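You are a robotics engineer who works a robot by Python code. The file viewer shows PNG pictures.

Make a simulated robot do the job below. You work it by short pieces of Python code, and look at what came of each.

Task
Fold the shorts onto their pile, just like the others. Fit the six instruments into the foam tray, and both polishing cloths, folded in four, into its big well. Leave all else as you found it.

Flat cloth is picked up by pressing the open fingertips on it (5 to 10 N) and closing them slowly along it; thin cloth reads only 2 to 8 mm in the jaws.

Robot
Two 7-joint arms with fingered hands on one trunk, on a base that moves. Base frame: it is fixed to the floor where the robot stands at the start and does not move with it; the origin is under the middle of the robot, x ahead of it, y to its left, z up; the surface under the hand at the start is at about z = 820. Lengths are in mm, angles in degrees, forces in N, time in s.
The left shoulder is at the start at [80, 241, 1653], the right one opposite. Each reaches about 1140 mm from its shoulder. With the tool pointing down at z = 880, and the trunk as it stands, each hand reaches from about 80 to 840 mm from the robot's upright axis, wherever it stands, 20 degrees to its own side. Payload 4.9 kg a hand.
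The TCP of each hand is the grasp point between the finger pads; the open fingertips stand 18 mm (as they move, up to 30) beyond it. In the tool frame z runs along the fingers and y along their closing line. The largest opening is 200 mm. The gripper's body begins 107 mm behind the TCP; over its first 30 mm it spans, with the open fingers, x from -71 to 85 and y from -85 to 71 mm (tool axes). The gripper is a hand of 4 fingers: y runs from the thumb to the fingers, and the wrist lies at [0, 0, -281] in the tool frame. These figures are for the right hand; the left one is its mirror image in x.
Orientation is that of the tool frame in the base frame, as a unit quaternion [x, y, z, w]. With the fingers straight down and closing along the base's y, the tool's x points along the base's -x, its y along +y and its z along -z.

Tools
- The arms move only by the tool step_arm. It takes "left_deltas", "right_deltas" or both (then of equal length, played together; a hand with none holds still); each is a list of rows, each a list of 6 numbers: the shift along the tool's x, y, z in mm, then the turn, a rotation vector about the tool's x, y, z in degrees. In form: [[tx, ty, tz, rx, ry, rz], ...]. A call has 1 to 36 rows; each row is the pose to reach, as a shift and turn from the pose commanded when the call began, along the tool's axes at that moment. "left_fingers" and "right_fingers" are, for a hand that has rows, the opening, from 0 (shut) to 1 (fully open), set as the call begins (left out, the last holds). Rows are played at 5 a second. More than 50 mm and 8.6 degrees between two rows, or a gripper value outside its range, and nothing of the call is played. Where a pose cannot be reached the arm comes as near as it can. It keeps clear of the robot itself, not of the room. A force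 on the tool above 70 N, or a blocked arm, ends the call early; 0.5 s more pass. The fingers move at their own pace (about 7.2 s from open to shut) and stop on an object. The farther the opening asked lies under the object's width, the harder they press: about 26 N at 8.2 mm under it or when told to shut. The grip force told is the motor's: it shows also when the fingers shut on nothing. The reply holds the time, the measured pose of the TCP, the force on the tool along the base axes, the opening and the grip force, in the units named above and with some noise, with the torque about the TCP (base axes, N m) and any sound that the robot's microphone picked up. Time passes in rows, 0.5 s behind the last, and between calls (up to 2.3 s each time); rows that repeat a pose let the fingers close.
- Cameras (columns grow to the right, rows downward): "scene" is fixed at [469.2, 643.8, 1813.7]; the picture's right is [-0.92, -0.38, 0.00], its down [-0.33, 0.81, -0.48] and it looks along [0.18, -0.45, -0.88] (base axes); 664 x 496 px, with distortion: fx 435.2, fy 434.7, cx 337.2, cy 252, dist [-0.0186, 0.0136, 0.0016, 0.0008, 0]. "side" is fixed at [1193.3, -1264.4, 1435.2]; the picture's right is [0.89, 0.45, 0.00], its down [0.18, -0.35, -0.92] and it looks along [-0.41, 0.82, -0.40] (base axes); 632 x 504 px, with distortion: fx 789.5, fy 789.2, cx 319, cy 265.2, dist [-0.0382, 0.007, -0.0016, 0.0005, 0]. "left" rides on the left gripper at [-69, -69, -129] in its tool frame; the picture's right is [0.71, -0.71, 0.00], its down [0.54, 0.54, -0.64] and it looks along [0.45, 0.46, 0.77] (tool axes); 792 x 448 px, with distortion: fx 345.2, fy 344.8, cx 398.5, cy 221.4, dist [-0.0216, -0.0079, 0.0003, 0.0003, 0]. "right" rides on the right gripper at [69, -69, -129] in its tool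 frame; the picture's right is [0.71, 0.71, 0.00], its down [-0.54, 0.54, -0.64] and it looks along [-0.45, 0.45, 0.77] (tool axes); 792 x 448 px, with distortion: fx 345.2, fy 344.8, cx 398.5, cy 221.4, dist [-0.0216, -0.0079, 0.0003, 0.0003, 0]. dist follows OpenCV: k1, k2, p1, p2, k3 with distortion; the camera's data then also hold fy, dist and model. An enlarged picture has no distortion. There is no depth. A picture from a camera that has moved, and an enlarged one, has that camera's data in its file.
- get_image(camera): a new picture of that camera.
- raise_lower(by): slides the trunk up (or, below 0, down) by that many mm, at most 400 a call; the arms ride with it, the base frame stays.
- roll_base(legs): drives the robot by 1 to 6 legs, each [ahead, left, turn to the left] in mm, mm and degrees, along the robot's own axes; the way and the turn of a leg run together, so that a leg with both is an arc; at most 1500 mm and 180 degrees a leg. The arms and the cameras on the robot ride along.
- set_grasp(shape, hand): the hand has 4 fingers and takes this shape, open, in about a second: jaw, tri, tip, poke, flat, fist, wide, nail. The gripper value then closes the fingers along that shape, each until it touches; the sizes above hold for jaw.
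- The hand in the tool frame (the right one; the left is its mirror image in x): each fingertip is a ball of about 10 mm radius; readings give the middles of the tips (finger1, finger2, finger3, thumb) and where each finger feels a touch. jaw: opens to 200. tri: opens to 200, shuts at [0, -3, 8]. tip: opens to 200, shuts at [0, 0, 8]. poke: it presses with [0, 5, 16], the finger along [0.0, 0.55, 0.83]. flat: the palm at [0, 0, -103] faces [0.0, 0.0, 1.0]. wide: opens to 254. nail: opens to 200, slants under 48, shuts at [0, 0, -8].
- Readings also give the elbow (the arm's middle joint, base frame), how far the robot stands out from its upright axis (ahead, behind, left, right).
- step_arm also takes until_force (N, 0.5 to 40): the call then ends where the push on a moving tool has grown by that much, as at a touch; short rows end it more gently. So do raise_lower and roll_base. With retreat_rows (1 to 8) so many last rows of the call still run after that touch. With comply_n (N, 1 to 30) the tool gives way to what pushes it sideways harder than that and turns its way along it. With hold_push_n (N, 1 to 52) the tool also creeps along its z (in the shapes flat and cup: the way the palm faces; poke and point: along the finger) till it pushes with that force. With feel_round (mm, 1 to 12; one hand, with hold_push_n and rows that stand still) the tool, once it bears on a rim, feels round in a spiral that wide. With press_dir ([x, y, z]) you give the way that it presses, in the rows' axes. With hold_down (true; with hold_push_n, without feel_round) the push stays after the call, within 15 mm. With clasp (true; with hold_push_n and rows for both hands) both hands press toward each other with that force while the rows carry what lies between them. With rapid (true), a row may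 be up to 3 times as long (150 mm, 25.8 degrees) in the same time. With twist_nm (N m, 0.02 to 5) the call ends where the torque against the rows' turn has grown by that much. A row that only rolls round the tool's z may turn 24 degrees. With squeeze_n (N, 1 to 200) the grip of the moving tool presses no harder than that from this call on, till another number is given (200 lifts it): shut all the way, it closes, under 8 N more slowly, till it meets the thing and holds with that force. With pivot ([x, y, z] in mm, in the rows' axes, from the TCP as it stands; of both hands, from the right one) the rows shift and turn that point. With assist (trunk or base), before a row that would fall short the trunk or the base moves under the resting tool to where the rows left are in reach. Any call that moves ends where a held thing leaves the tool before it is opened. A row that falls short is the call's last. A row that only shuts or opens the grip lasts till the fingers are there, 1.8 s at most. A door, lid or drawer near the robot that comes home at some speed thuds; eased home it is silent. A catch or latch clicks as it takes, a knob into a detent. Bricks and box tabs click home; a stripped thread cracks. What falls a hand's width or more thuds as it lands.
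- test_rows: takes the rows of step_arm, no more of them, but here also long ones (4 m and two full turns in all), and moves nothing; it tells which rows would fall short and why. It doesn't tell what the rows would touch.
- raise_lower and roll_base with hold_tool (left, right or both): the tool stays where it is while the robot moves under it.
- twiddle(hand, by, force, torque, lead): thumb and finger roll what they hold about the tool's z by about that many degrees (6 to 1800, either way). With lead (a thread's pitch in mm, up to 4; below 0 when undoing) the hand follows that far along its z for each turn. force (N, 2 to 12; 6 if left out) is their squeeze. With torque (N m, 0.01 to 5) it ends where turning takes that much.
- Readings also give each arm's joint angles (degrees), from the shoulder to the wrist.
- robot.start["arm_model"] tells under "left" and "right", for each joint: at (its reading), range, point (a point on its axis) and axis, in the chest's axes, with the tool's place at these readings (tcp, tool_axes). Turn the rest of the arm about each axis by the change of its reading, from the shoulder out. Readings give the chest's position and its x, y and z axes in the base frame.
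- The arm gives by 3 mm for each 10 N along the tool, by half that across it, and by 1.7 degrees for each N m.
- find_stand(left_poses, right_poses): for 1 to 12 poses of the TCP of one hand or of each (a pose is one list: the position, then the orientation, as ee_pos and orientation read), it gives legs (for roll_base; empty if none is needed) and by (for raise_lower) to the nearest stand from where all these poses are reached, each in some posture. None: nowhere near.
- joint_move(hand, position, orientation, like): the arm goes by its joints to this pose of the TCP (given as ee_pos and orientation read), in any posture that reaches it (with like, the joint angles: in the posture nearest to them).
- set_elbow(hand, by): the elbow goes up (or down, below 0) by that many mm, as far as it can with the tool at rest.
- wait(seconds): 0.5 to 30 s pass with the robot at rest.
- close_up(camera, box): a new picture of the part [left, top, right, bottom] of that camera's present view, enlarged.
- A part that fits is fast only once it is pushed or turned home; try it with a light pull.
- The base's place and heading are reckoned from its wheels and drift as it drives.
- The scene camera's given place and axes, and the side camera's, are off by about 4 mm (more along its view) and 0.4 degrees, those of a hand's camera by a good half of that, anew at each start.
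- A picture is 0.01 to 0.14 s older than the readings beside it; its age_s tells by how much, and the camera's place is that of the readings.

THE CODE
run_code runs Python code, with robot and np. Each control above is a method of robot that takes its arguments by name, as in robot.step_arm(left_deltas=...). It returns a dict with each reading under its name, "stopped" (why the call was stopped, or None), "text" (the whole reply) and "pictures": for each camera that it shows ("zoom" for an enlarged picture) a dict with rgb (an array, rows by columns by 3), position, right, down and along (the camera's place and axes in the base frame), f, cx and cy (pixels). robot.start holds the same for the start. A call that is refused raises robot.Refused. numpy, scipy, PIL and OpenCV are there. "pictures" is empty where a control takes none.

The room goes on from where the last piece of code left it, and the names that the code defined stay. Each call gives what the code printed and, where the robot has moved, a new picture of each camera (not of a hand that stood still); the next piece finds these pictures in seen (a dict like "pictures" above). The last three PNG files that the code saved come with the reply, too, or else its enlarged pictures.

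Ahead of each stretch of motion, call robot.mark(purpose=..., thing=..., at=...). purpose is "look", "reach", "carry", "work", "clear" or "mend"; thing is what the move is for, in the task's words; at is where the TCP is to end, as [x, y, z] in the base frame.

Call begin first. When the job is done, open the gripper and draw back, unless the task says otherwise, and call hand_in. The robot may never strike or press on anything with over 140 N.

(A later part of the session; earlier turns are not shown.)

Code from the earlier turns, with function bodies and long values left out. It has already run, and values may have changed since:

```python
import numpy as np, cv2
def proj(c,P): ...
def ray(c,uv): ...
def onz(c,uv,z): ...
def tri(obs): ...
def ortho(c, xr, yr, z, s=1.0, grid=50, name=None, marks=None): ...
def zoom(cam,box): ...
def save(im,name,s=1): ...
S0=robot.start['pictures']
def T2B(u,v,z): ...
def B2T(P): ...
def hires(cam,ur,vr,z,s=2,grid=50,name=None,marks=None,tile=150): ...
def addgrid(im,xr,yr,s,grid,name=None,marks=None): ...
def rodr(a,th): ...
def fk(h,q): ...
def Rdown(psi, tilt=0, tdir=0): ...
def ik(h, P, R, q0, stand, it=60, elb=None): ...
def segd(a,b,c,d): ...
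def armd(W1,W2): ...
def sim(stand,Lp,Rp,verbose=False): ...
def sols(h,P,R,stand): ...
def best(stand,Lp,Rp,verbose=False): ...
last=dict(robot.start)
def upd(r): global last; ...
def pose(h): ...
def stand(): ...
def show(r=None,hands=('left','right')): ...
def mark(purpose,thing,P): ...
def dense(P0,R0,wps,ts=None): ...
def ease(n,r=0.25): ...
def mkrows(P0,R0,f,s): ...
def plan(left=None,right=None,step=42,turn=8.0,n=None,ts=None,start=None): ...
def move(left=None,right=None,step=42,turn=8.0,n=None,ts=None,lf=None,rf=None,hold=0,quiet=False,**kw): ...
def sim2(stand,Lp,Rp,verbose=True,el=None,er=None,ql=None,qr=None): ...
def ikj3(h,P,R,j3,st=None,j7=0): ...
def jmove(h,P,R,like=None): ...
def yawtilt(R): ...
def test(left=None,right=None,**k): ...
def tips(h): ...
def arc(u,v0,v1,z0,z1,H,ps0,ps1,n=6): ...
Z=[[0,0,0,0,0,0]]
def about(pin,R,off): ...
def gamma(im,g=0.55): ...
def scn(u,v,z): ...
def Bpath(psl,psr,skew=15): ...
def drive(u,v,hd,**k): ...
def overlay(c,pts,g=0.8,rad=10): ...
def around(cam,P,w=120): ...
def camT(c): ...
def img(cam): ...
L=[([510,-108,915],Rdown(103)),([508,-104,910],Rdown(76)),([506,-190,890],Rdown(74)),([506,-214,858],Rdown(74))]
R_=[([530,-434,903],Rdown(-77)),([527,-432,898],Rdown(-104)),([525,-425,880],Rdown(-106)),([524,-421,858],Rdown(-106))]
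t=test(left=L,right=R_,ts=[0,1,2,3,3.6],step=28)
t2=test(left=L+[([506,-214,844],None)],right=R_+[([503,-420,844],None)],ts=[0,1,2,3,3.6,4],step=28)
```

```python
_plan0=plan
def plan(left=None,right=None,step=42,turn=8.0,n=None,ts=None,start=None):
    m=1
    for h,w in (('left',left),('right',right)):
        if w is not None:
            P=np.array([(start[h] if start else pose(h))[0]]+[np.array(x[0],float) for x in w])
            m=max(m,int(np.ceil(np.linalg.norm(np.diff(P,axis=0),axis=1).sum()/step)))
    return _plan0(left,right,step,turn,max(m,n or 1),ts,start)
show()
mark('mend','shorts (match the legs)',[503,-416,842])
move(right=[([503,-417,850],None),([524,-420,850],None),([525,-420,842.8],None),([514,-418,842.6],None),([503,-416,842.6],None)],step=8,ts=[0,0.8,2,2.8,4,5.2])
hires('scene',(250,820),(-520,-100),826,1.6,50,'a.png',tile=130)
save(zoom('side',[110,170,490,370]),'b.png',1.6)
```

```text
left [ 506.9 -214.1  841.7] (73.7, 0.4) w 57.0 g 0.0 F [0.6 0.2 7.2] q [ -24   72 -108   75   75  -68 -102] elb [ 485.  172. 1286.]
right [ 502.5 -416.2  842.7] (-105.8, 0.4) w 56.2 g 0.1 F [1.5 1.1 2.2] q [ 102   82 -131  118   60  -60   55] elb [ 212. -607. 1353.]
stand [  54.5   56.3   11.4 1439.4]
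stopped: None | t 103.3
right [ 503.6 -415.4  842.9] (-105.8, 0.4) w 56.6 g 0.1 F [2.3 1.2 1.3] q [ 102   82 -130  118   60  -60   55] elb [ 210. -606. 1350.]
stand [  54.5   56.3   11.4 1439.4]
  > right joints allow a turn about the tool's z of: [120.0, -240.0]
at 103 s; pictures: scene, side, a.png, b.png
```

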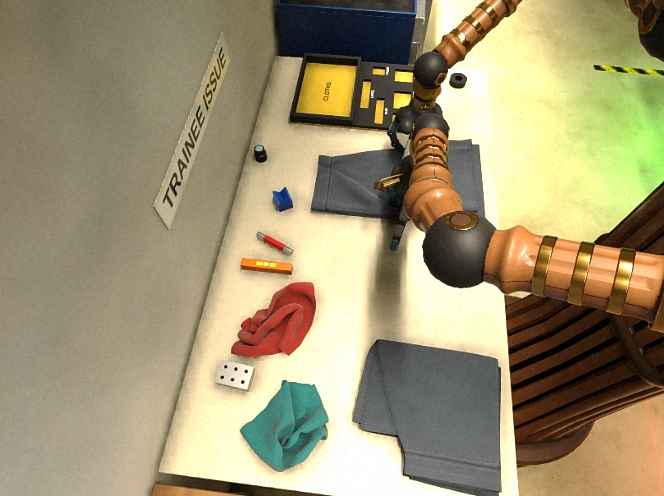

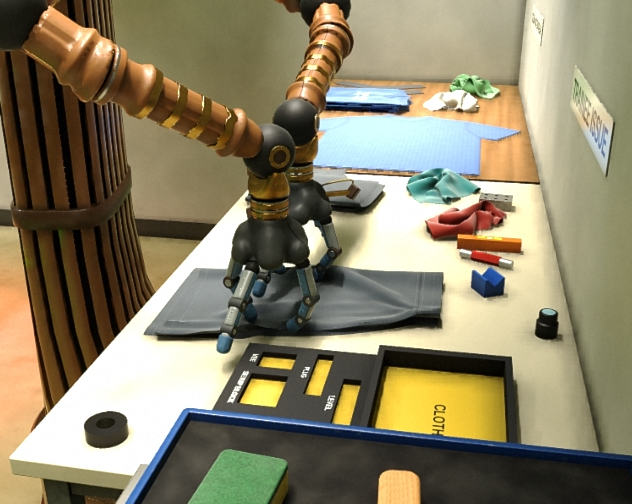

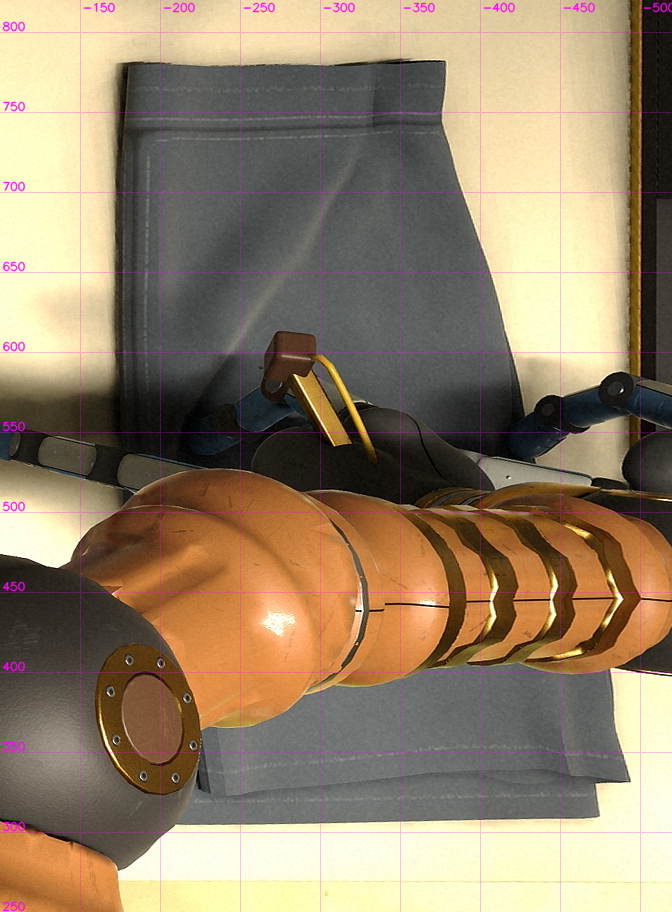

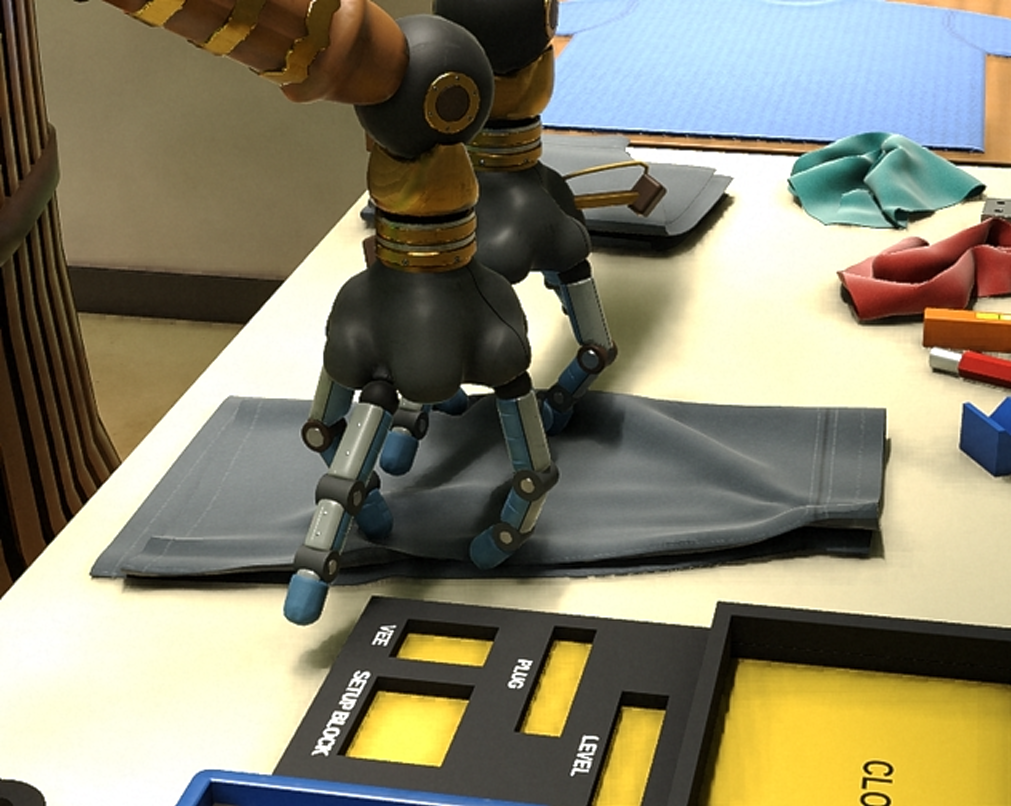

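```python
mark('work','shorts (pinch the cross-fold line)',[504,-415,841])
r=upd(robot.step_arm(left_deltas=Z*4,right_deltas=Z*4,hold_push_n=9)); show(r)
r=upd(robot.step_arm(left_deltas=Z*13,right_deltas=Z*13,left_fingers=0,right_fingers=0,hold_push_n=9)); show(r)
print(last['left_fingertips'],last['right_fingertips'])
save(zoom('side',[110,170,490,370]),'b.png',1.6)
```

```text
stopped: None | t 104.6
left [ 506.9 -214.2  841.7] (73.7, 0.2) w 56.2 g 0.0 F [-1.  -0.1  9.4] q [ -25   72 -108   74   76  -68 -103] elb [ 485.  171. 1285.]
right [ 503.7 -414.9  841.3] (-105.8, 0.4) w 56.6 g 0.1 F [0.5 0.9 8.2] q [ 102   82 -131  118   60  -60   55] elb [ 211. -606. 1348.]
stand [  54.5   56.3   11.4 1439.5]
  > left joints allow a turn about the tool's z of: [70.0, -300.0]
  > right joints allow a turn about the tool's z of: [120.0, -240.0]
stopped: None | t 110.1
left [ 507.  -215.6  838.6] (73.7, 0.8) w 19.8 g 26.0 F [-0.6 -3.7  8.8] q [ -24   71 -108   74   75  -68 -103] elb [ 484.  172. 1283.]
right [ 503.2 -414.6  839.4] (-105.8, 0.5) w 17.1 g 25.7 F [0.3 2.5 9.3] q [ 102   82 -131  118   60  -60   55] elb [ 210. -605. 1347.]
stand [  54.5   56.3   11.4 1439.4]
  > left joints allow a turn about the tool's z of: [70.0, -290.0]
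  > right joints allow a turn about the tool's z of: [120.0, -240.0]
[[-115.8, -0.3, 5.5], [0.8, 5.8, 1.8], [119.9, 0.6, 4.2], [0.6, -16.5, 4.9]] [[117.4, 0.3, 5.6], [0.7, 14.6, 5.1], [-114.8, 0.2, 7.0], [0.4, -10.0, 4.8]]
at 110 s; pictures: scene, right, left, side, b.png
```

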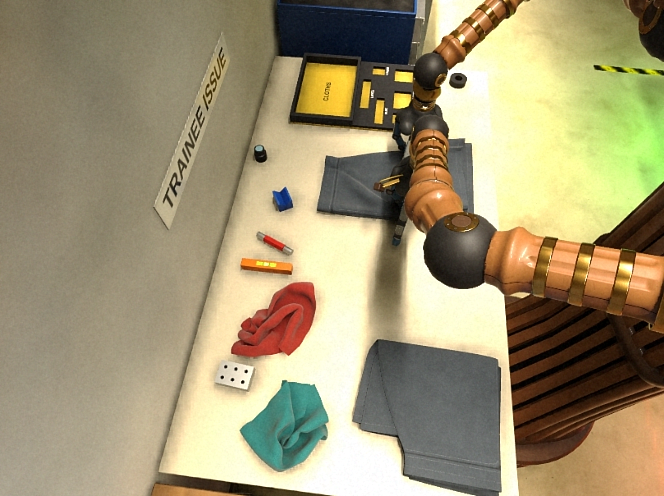

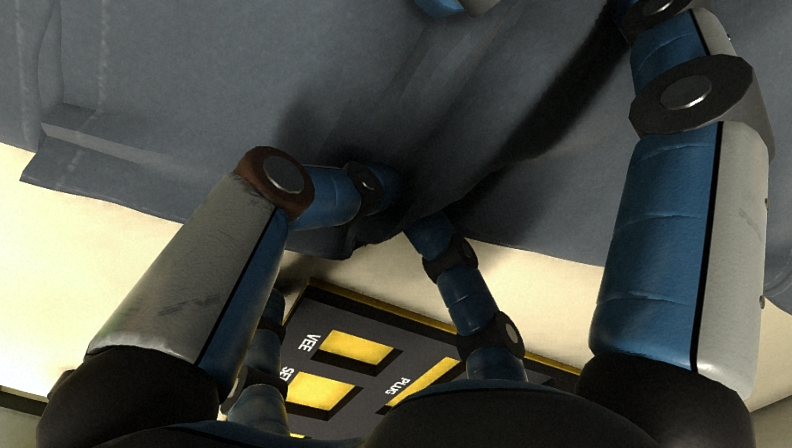

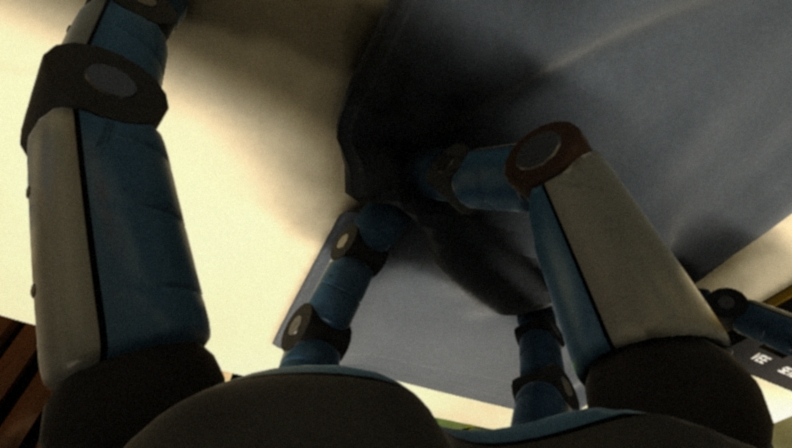

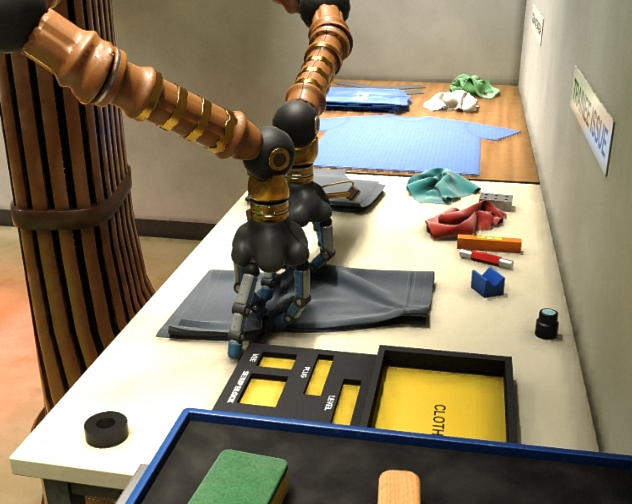

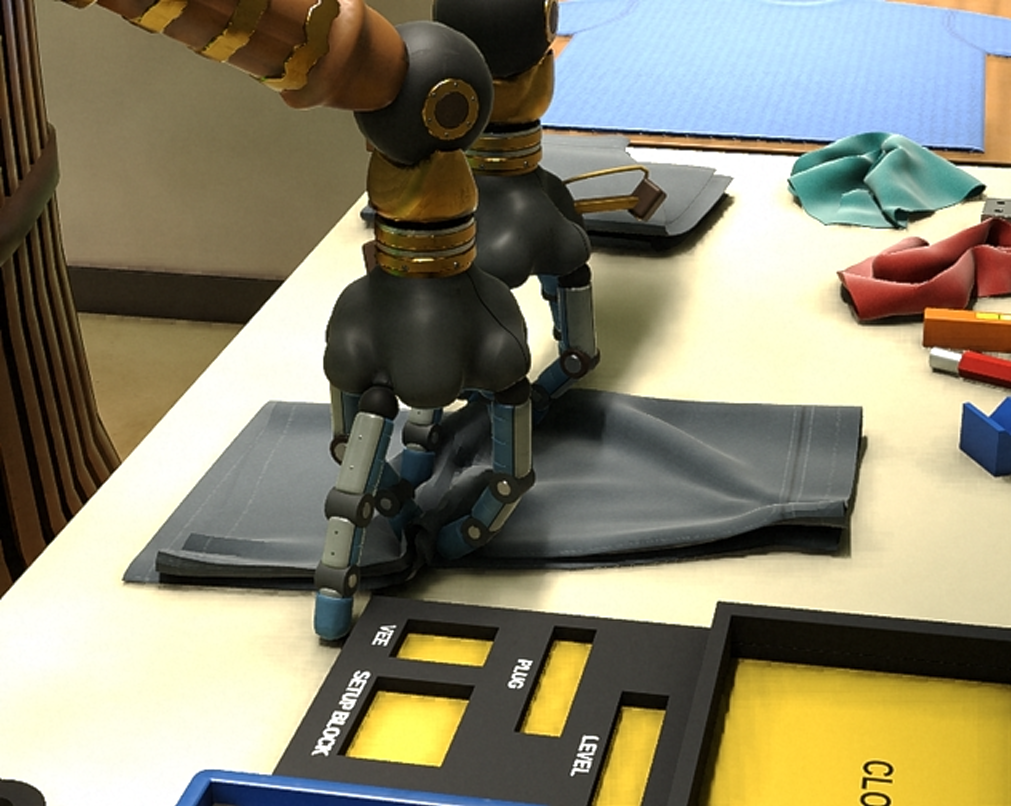

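```python
mark('carry','shorts',[455,210,885])
r=upd(robot.raise_lower(by=110)); show(r)
save(zoom('side',[110,130,490,370]),'b.png',1.8)
```

```text
stopped: None | t 112.0
left [ 507.1 -215.1  943.7] (73.7, 0.3) w 19.4 g 26.2 F [ 0.  -0.9 -0.7] q [ -25   71 -108   74   75  -68 -103] elb [ 483.  171. 1391.]
right [ 503.9 -415.4  946.1] (-105.8, 0.5) w 16.7 g 25.6 F [ 0.7  1.3 -0.9] q [ 102   81 -131  118   60  -60   55] elb [ 211. -606. 1455.]
stand [  54.5   56.3   11.4 1549.2]
at 112 s; pictures: scene, right, left, side, b.png
```

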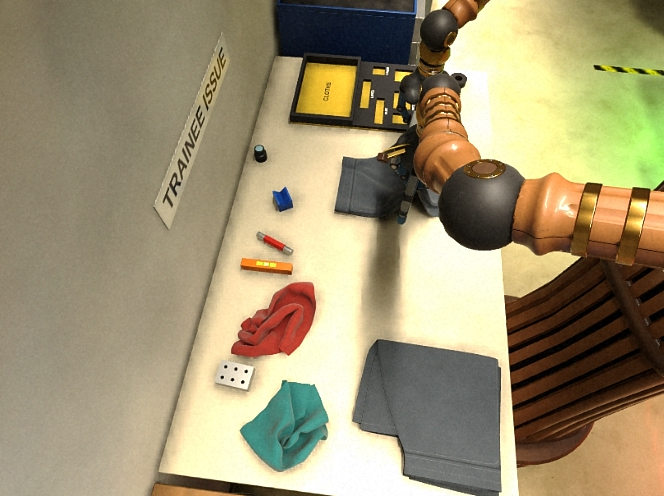

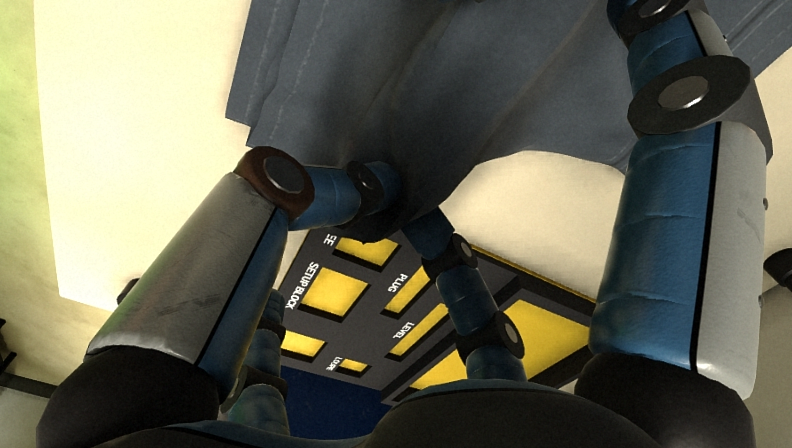

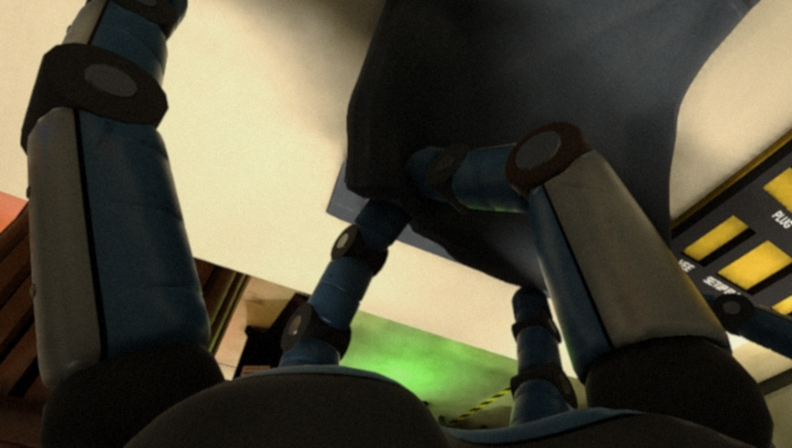

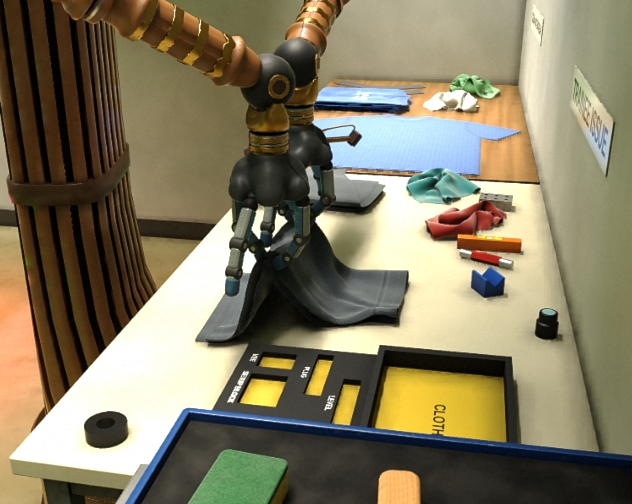

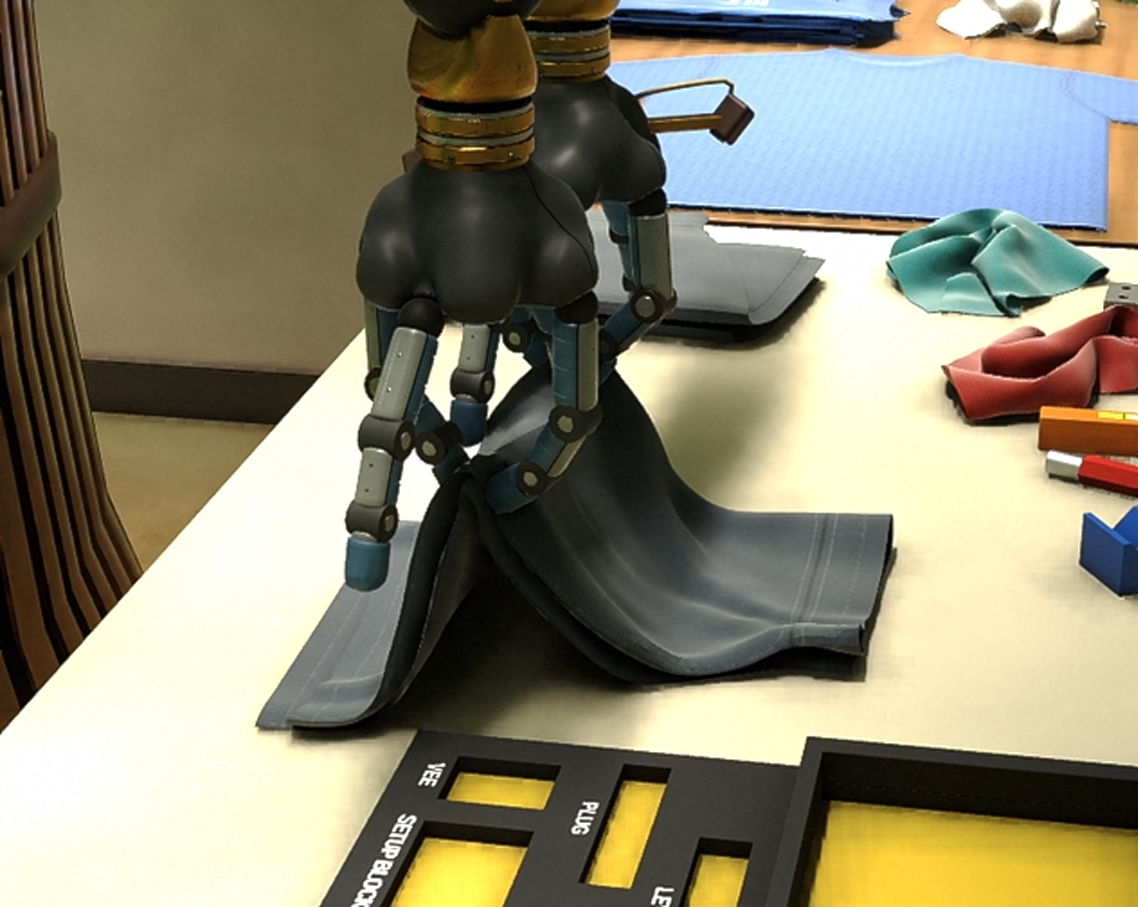

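```python
r=upd(robot.raise_lower(by=195)); show(r)
def pair(mid,ang,z,tilt=0,sep=201,skew=-16,psl=90,psr=-90):
    a=np.radians(ang); d=np.array([-np.sin(a),np.cos(a)])*sep/2
    return ([mid[0]+d[0],mid[1]+d[1],z],Rdown(psl+skew+ang,tilt,90)),([mid[0]-d[0],mid[1]-d[1],z],Rdown(psr+skew+ang,tilt,90))
def pp(lst): return dict(left=[a for a,b in lst],right=[b for a,b in lst])
carry=[pair((520,-180),12,1160),pair((530,60),45,1165),pair((490,300),72,1165),pair((448,470),87,1160)]
lay=[pair((448,455),87,1110),pair((447,340),87,1010,15),pair((446,250),87,930,32),pair((446,205),87,885,45)]
test(**pp(carry),step=30)
test(**pp(carry+lay),step=49)
save(zoom('side',[110,70,490,370]),'b.png',1.6)
```

```text
stopped: None | t 115.2
left [ 506.8 -215.3 1138.2] (73.7, 0.3) w 19.4 g 25.9 F [-0.5 -2.2 -0.1] q [ -25   71 -108   74   75  -68 -103] elb [ 483.  172. 1585.]
right [ 504.5 -416.2 1140.5] (-105.8, 0.5) w 16.7 g 26.0 F [-0.3  1.4 -0.2] q [ 102   81 -131  118   60  -60   55] elb [ 210. -605. 1649.]
stand [  54.5   56.3   11.4 1744.3]
37 rows; every row is in reach
42 rows; every row is in reach
at 115 s; pictures: scene, right, left, side, b.png
```

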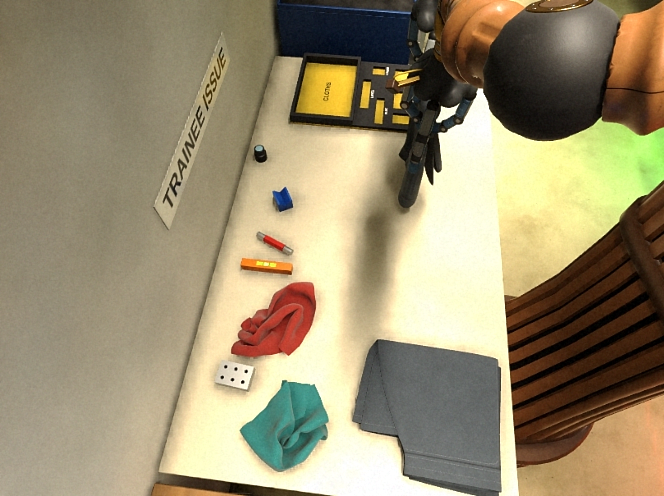

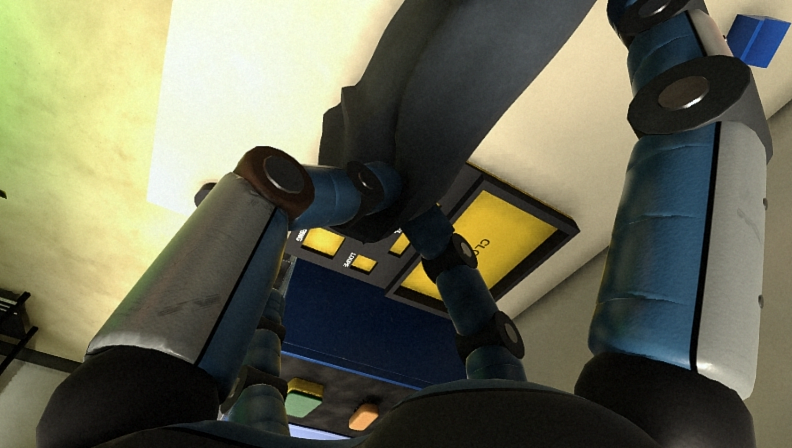

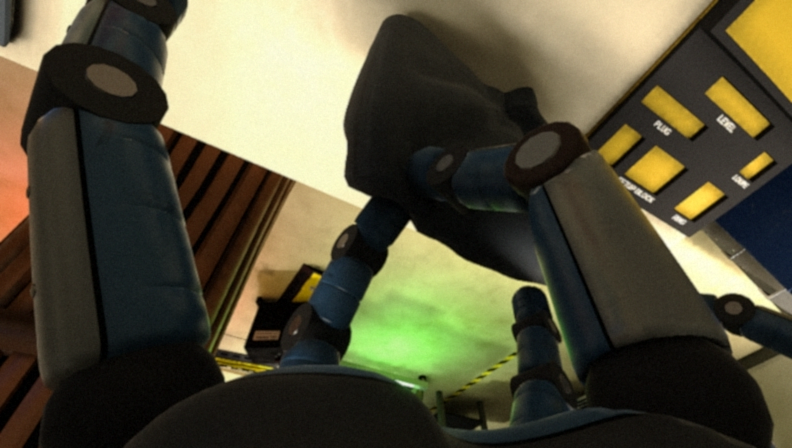

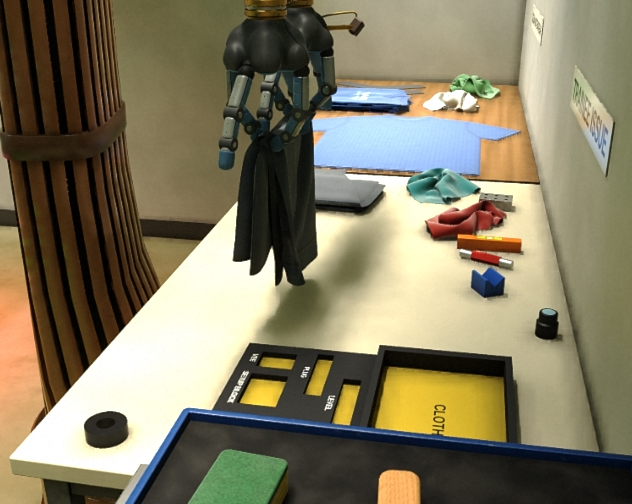

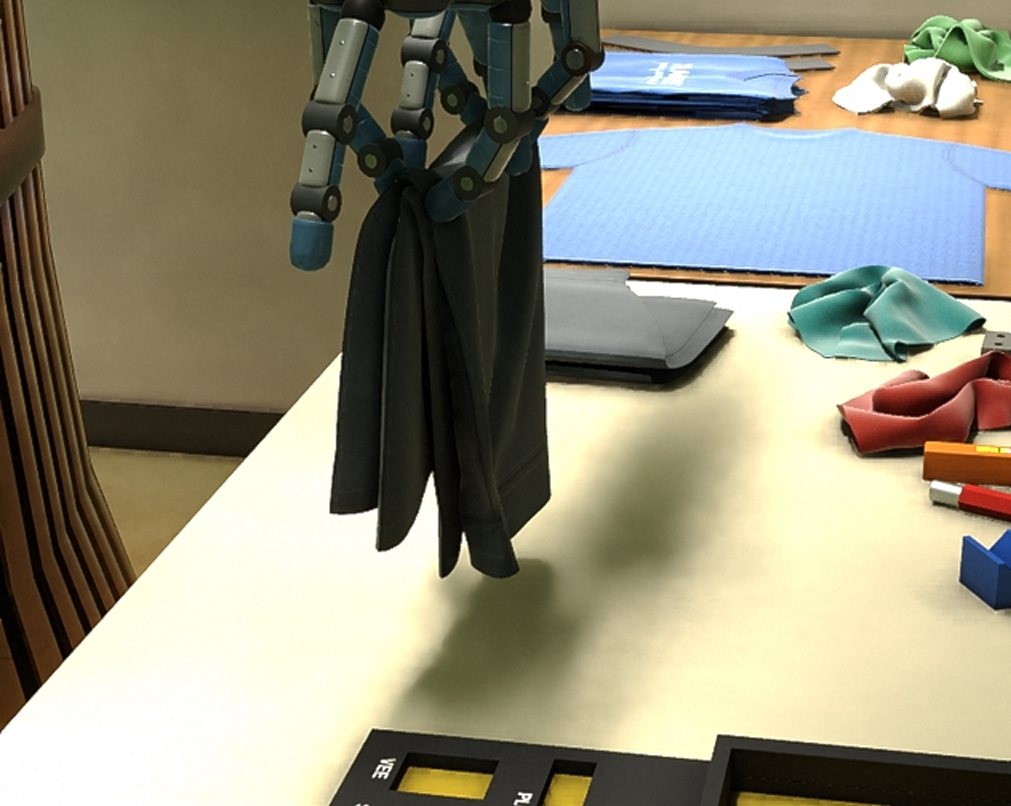

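```python
mark('carry','shorts',[448,470,1160])
move(**pp(carry),step=32)
save(zoom('side',[170,20,470,260]),'a.png',1.8)
print(tips('left').round(),tips('right').round())
```

```text
stopped: None | t 122.7
left [ 345.   478.2 1159.4] (161.1, 0.1) w 19.0 g 26.0 F [ 1.3 -1.8 -0.7] q [  75   86 -140  132   49  -58  -50] elb [ 139.  747. 1682.]
right [ 545.9  468.8 1156.7] (-19.1, 0.2) w 16.3 g 26.2 F [-1.7 -0.8 -2.5] q [-18  67 -96  60  73 -74  22] elb [ 519.   69. 1567.]
stand [  54.5   56.3   11.4 1744.7]
  > left joints allow a turn about the tool's z of: [130.0, -250.0]
  > right joints allow a turn about the tool's z of: [160.0, -190.0]
[[ 236.  516. 1154.]
 [ 339.  476. 1157.]
 [ 454.  440. 1154.]
 [ 351.  494. 1155.]] [[ 437.  507. 1151.]
 [ 552.  480. 1153.]
 [ 654.  431. 1149.]
 [ 542.  459. 1152.]]
at 123 s; pictures: scene, right, left, side, a.png
```

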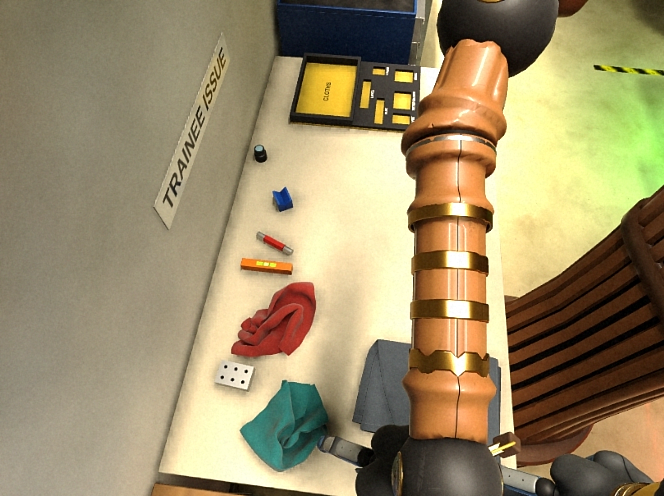

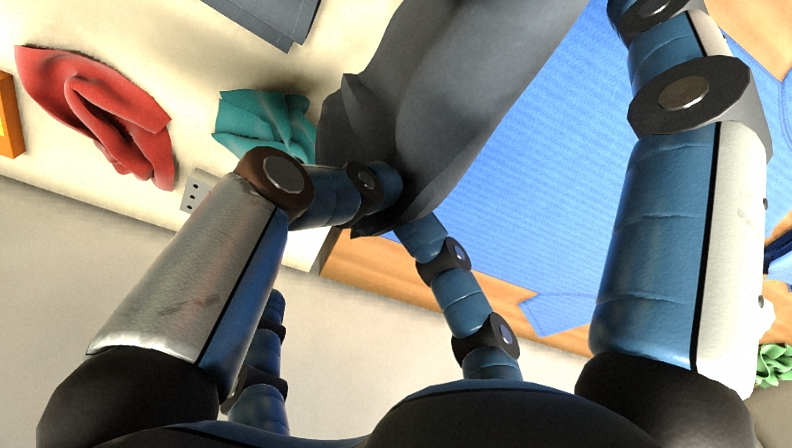

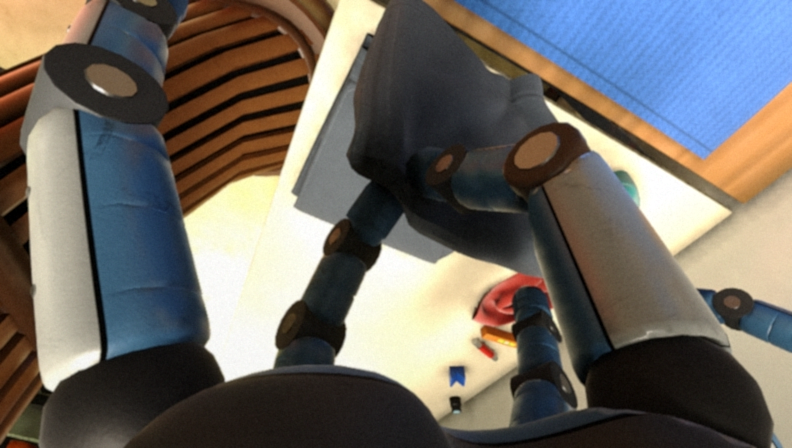

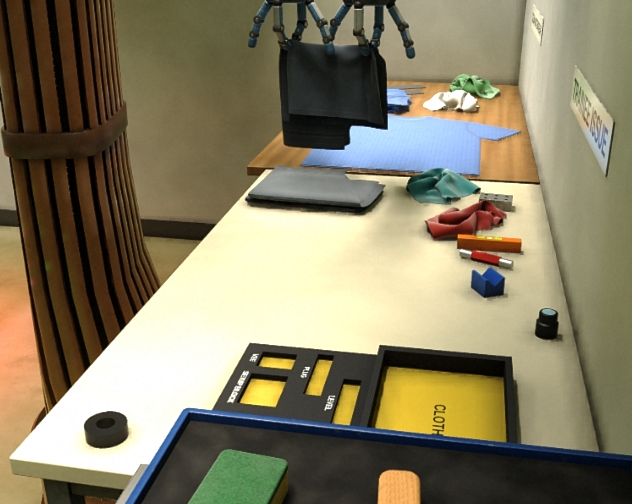

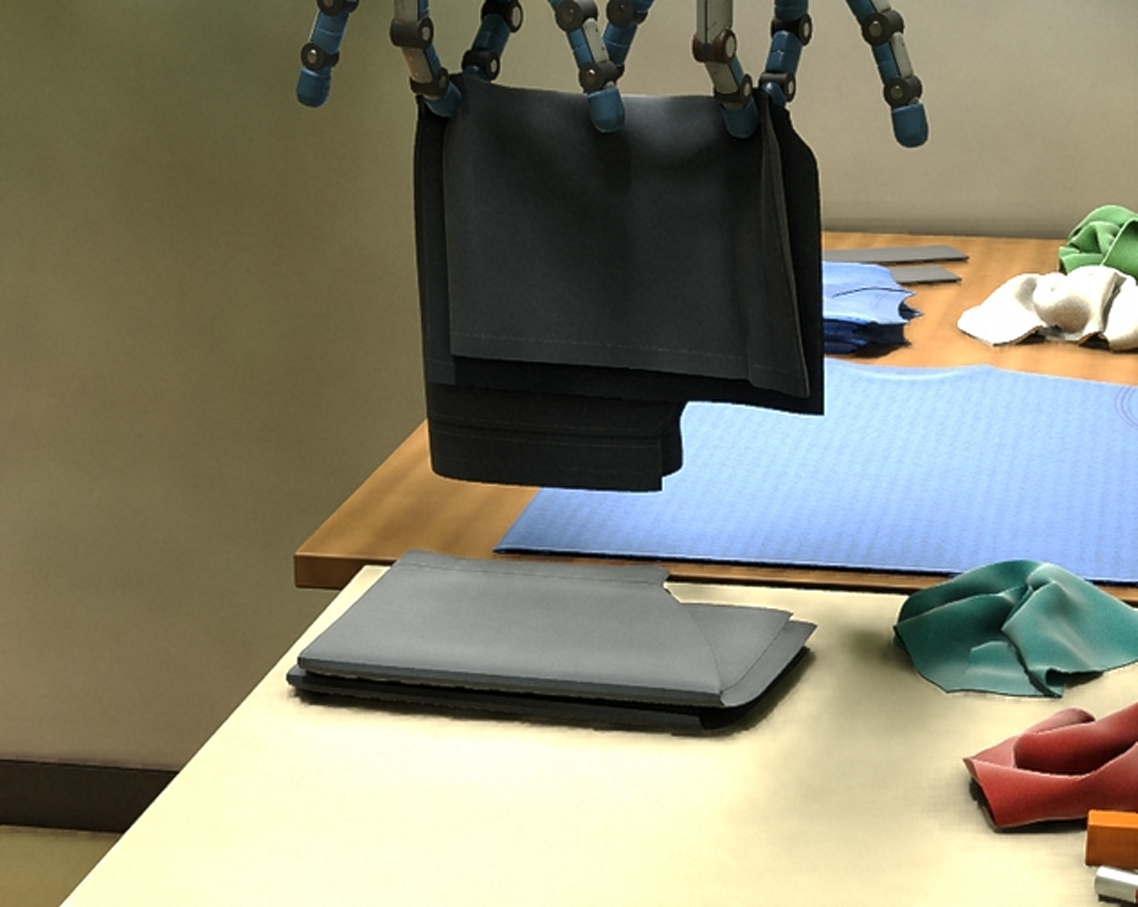

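```python
zs=camT(zoom('side',[170,20,470,260]))
def onv(c,uv,v):
    d=ray(c,np.array(uv,float)); return c['position']+d*(v-c['position'][1])/d[1]
for nme,uv,v in [('waist centre',(434,472),490),('waist outer',(662,489),475),('hem out',(823,413),465),('hem in',(428,383),470),('top leg hem in',(452,356),455),('top centre',(418,100),478),('apex',(560,92),474),('Ltip',(443,100),476),('Rtip',(740,122),459)]:
    print(nme,onv(zs,np.array(uv)/1.8,v).round())
cl=img('left'); cr=img('right'); c0=camT(S0['scene'])
def scn0(u,v,z): 
    raw={k:(B2T(x) if k in('position','right','down','along') else x) for k,x in S0['scene'].items()}
    return (c0,proj(raw,np.array([u,v,z],float)))
print('pile fold near',tri([scn0(300,193,845),(zs,np.array([298,660])/1.8),(cl,(294,207))]))
print('pile fold far',tri([scn0(571,178,850),(zs,np.array([722,697])/1.8)]))
print('pile waist near',tri([scn0(311,456,850),(zs,np.array([408,551])/1.8)]))
print('pile waist far',tri([scn0(501,445,850),(zs,np.array([668,568])/1.8)]))
ortho(cl,(230,700),(100,520),848,2,25,'a.png'); ortho(cr,(450,1000),(0,520),822,1.8,25,'b.png')
```

```text
waist centre [322. 490. 890.]
waist outer [490. 475. 890.]
hem out [603. 465. 952.]
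hem in [323. 470. 960.]
top leg hem in [344. 455. 983.]
top centre [ 318.  478. 1152.]
apex [ 417.  474. 1160.]
Ltip [ 336.  476. 1153.]
Rtip [ 541.  459. 1146.]
pile fold near (array([301.32856439, 185.43363015, 845.90194802]), [1.1, 1.1, 2.2])
pile fold far (array([574.12424553, 169.12444107, 843.75976341]), [1.6, 1.6])
pile waist near (array([310.95057273, 448.7382353 , 843.00865331]), [0.3, 0.3])
pile waist far (array([501.35611778, 437.56852496, 843.80214914]), [0.8, 0.8])
at 125 s; pictures: a.png, b.png
```

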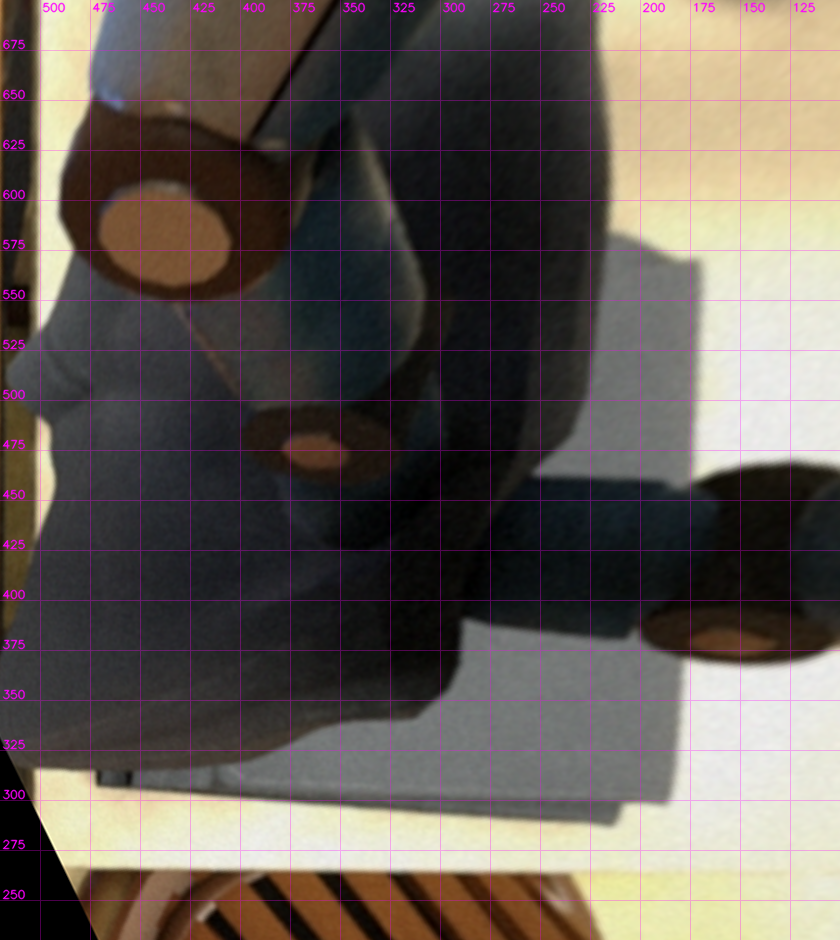

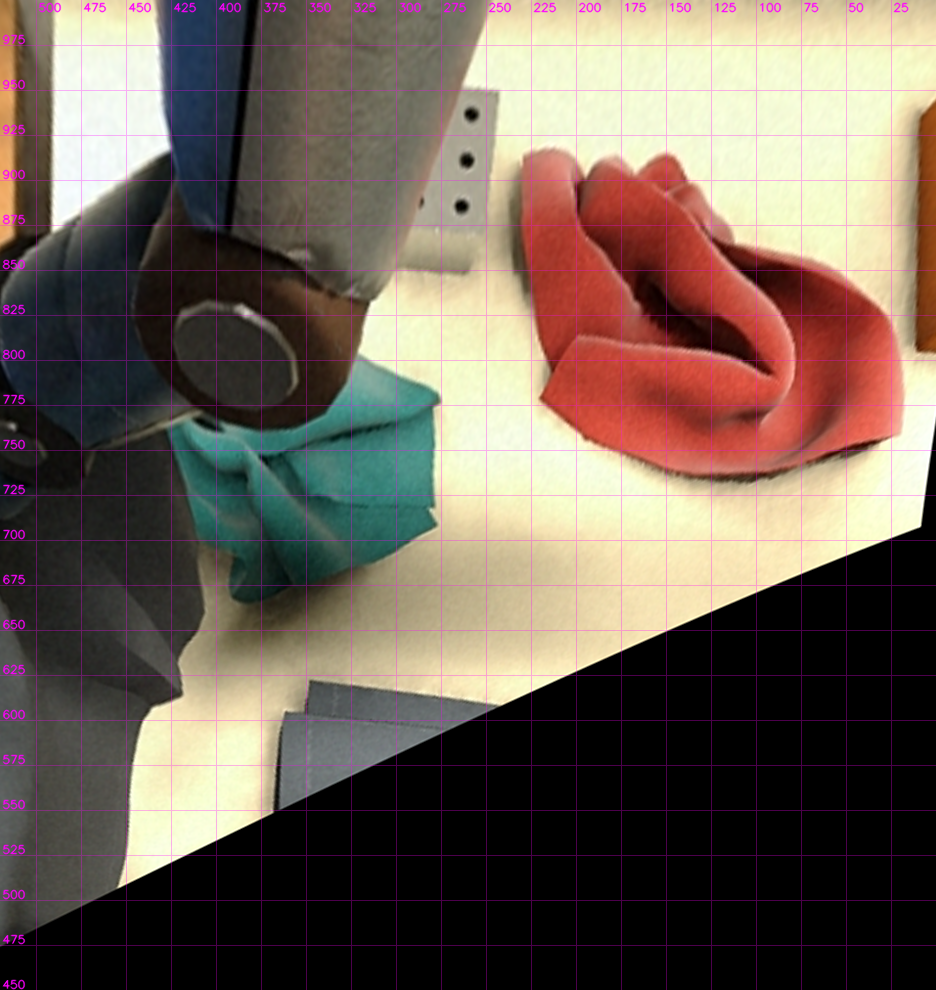

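```python
lay=[pair((440,472),88,1116),pair((438,428),88,1082),pair((436,398),88,1047),pair((434,345),88,1000,8),pair((432,265),88,935,26),pair((431,194),88,889,40)]
t=test(**pp(lay),step=18)
if 'short' not in t['text']:
    mark('work','shorts (lay onto the pile)',[431,194,889])
    move(**pp(lay[:4]),step=16)
    save(zoom('side',[190,70,430,260]),'a.png',1.8)
```

```text
32 rows; every row is in reach
stopped: None | t 129.2
left [ 333.4  348.4 1000.4] (162.1, 8.1) w 18.6 g 25.8 F [ 3.  -0.1 -0.6] q [  67   56 -146  116   27  -76  -37] elb [ 181.  645. 1467.]
right [ 535.6  341.1 1000.5] (-18.1, 7.8) w 16.3 g 26.0 F [-1.5  2.9  0. ] q [   2   55 -108   72   58  -57   24] elb [ 526.  -67. 1476.]
stand [  54.5   56.3   11.4 1744.2]
  > left joints allow a turn about the tool's z of: [140.0, -230.0]
  > right joints allow a turn about the tool's z of: [170.0, -200.0]
at 129 s; pictures: scene, right, left, side, a.png
```

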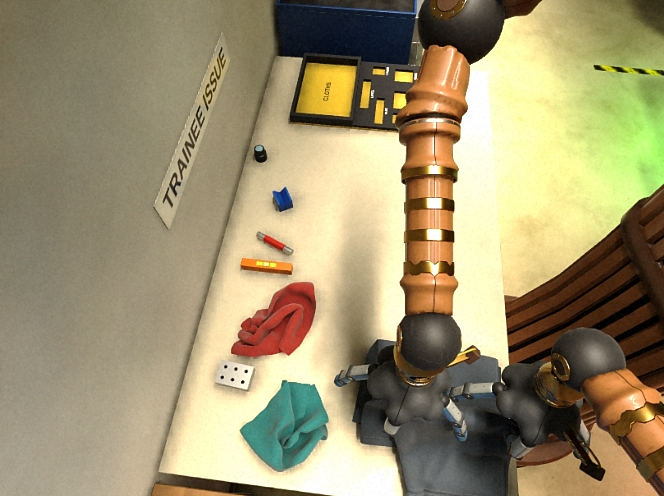

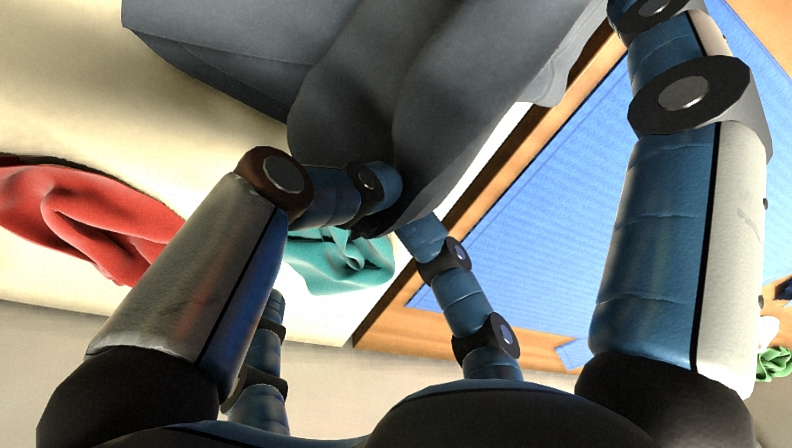

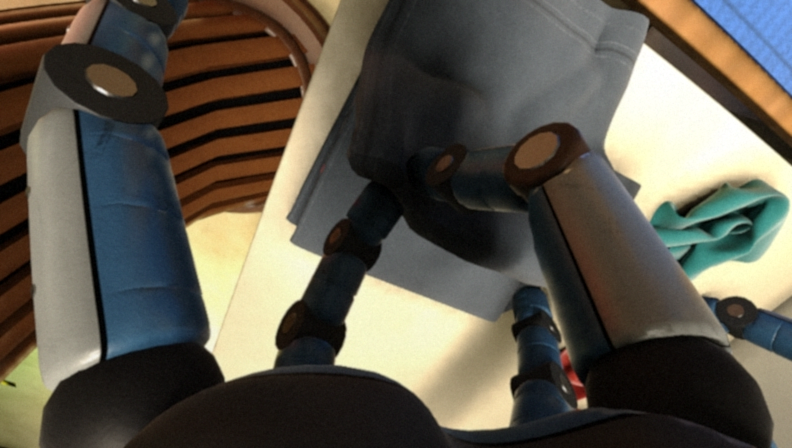

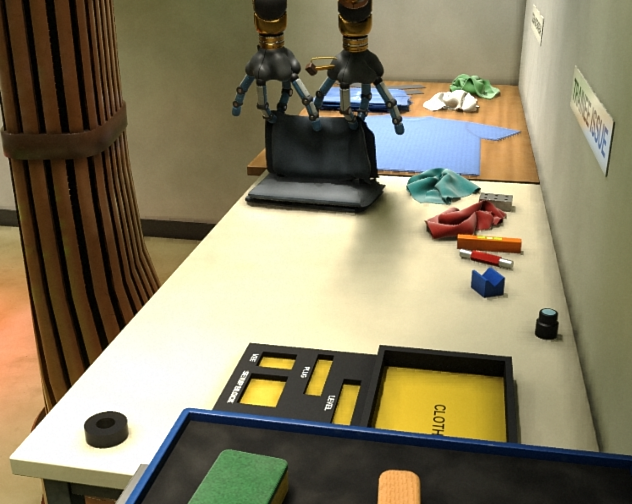

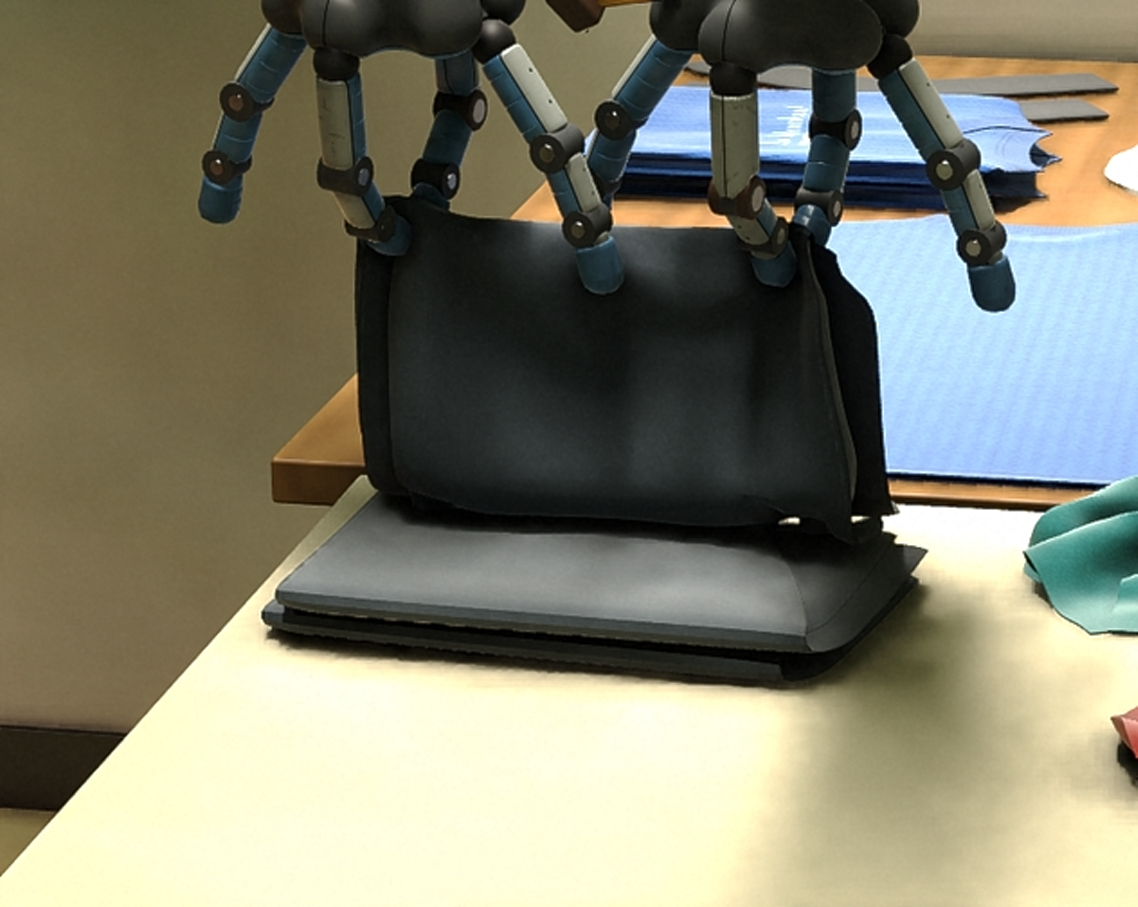

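```python
move(**pp([pair((433,295),88,972,17),pair((432,245),88,935,28),pair((431,194),88,889,40)]),step=16)
save(zoom('side',[190,110,430,290]),'a.png',1.6)
hires('scene',(250,680),(80,500),855,2.0,50,'b.png',tile=130)
print(tips('left').round(),tips('right').round())
```

```text
stopped: None | t 132.7
left [331.4 195.8 889.7] (157.0, 40.1) w 18.2 g 26.2 F [0.6 0.9 0.4] q [  27   18 -116   73    6 -104  -35] elb [ 204.  351. 1313.]
right [533.3 188.4 889.5] (-22.7, 40.0) w 16.3 g 26.1 F [-0.6  1.6 -0.7] q [  30   50 -139   71   62   -1    6] elb [ 497. -243. 1434.]
stand [  54.5   56.3   11.4 1743.7]
  > left joints allow a turn about the tool's z of: [170.0, -220.0]
  > right joints allow a turn about the tool's z of: [230.0, -330.0]
[[221. 227. 909.]
 [326. 195. 887.]
 [441. 172. 862.]
 [337. 211. 896.]] [[423. 220. 908.]
 [539. 200. 894.]
 [643. 166. 862.]
 [530. 184. 880.]]
at 133 s; pictures: scene, right, left, side, a.png, b.png
```

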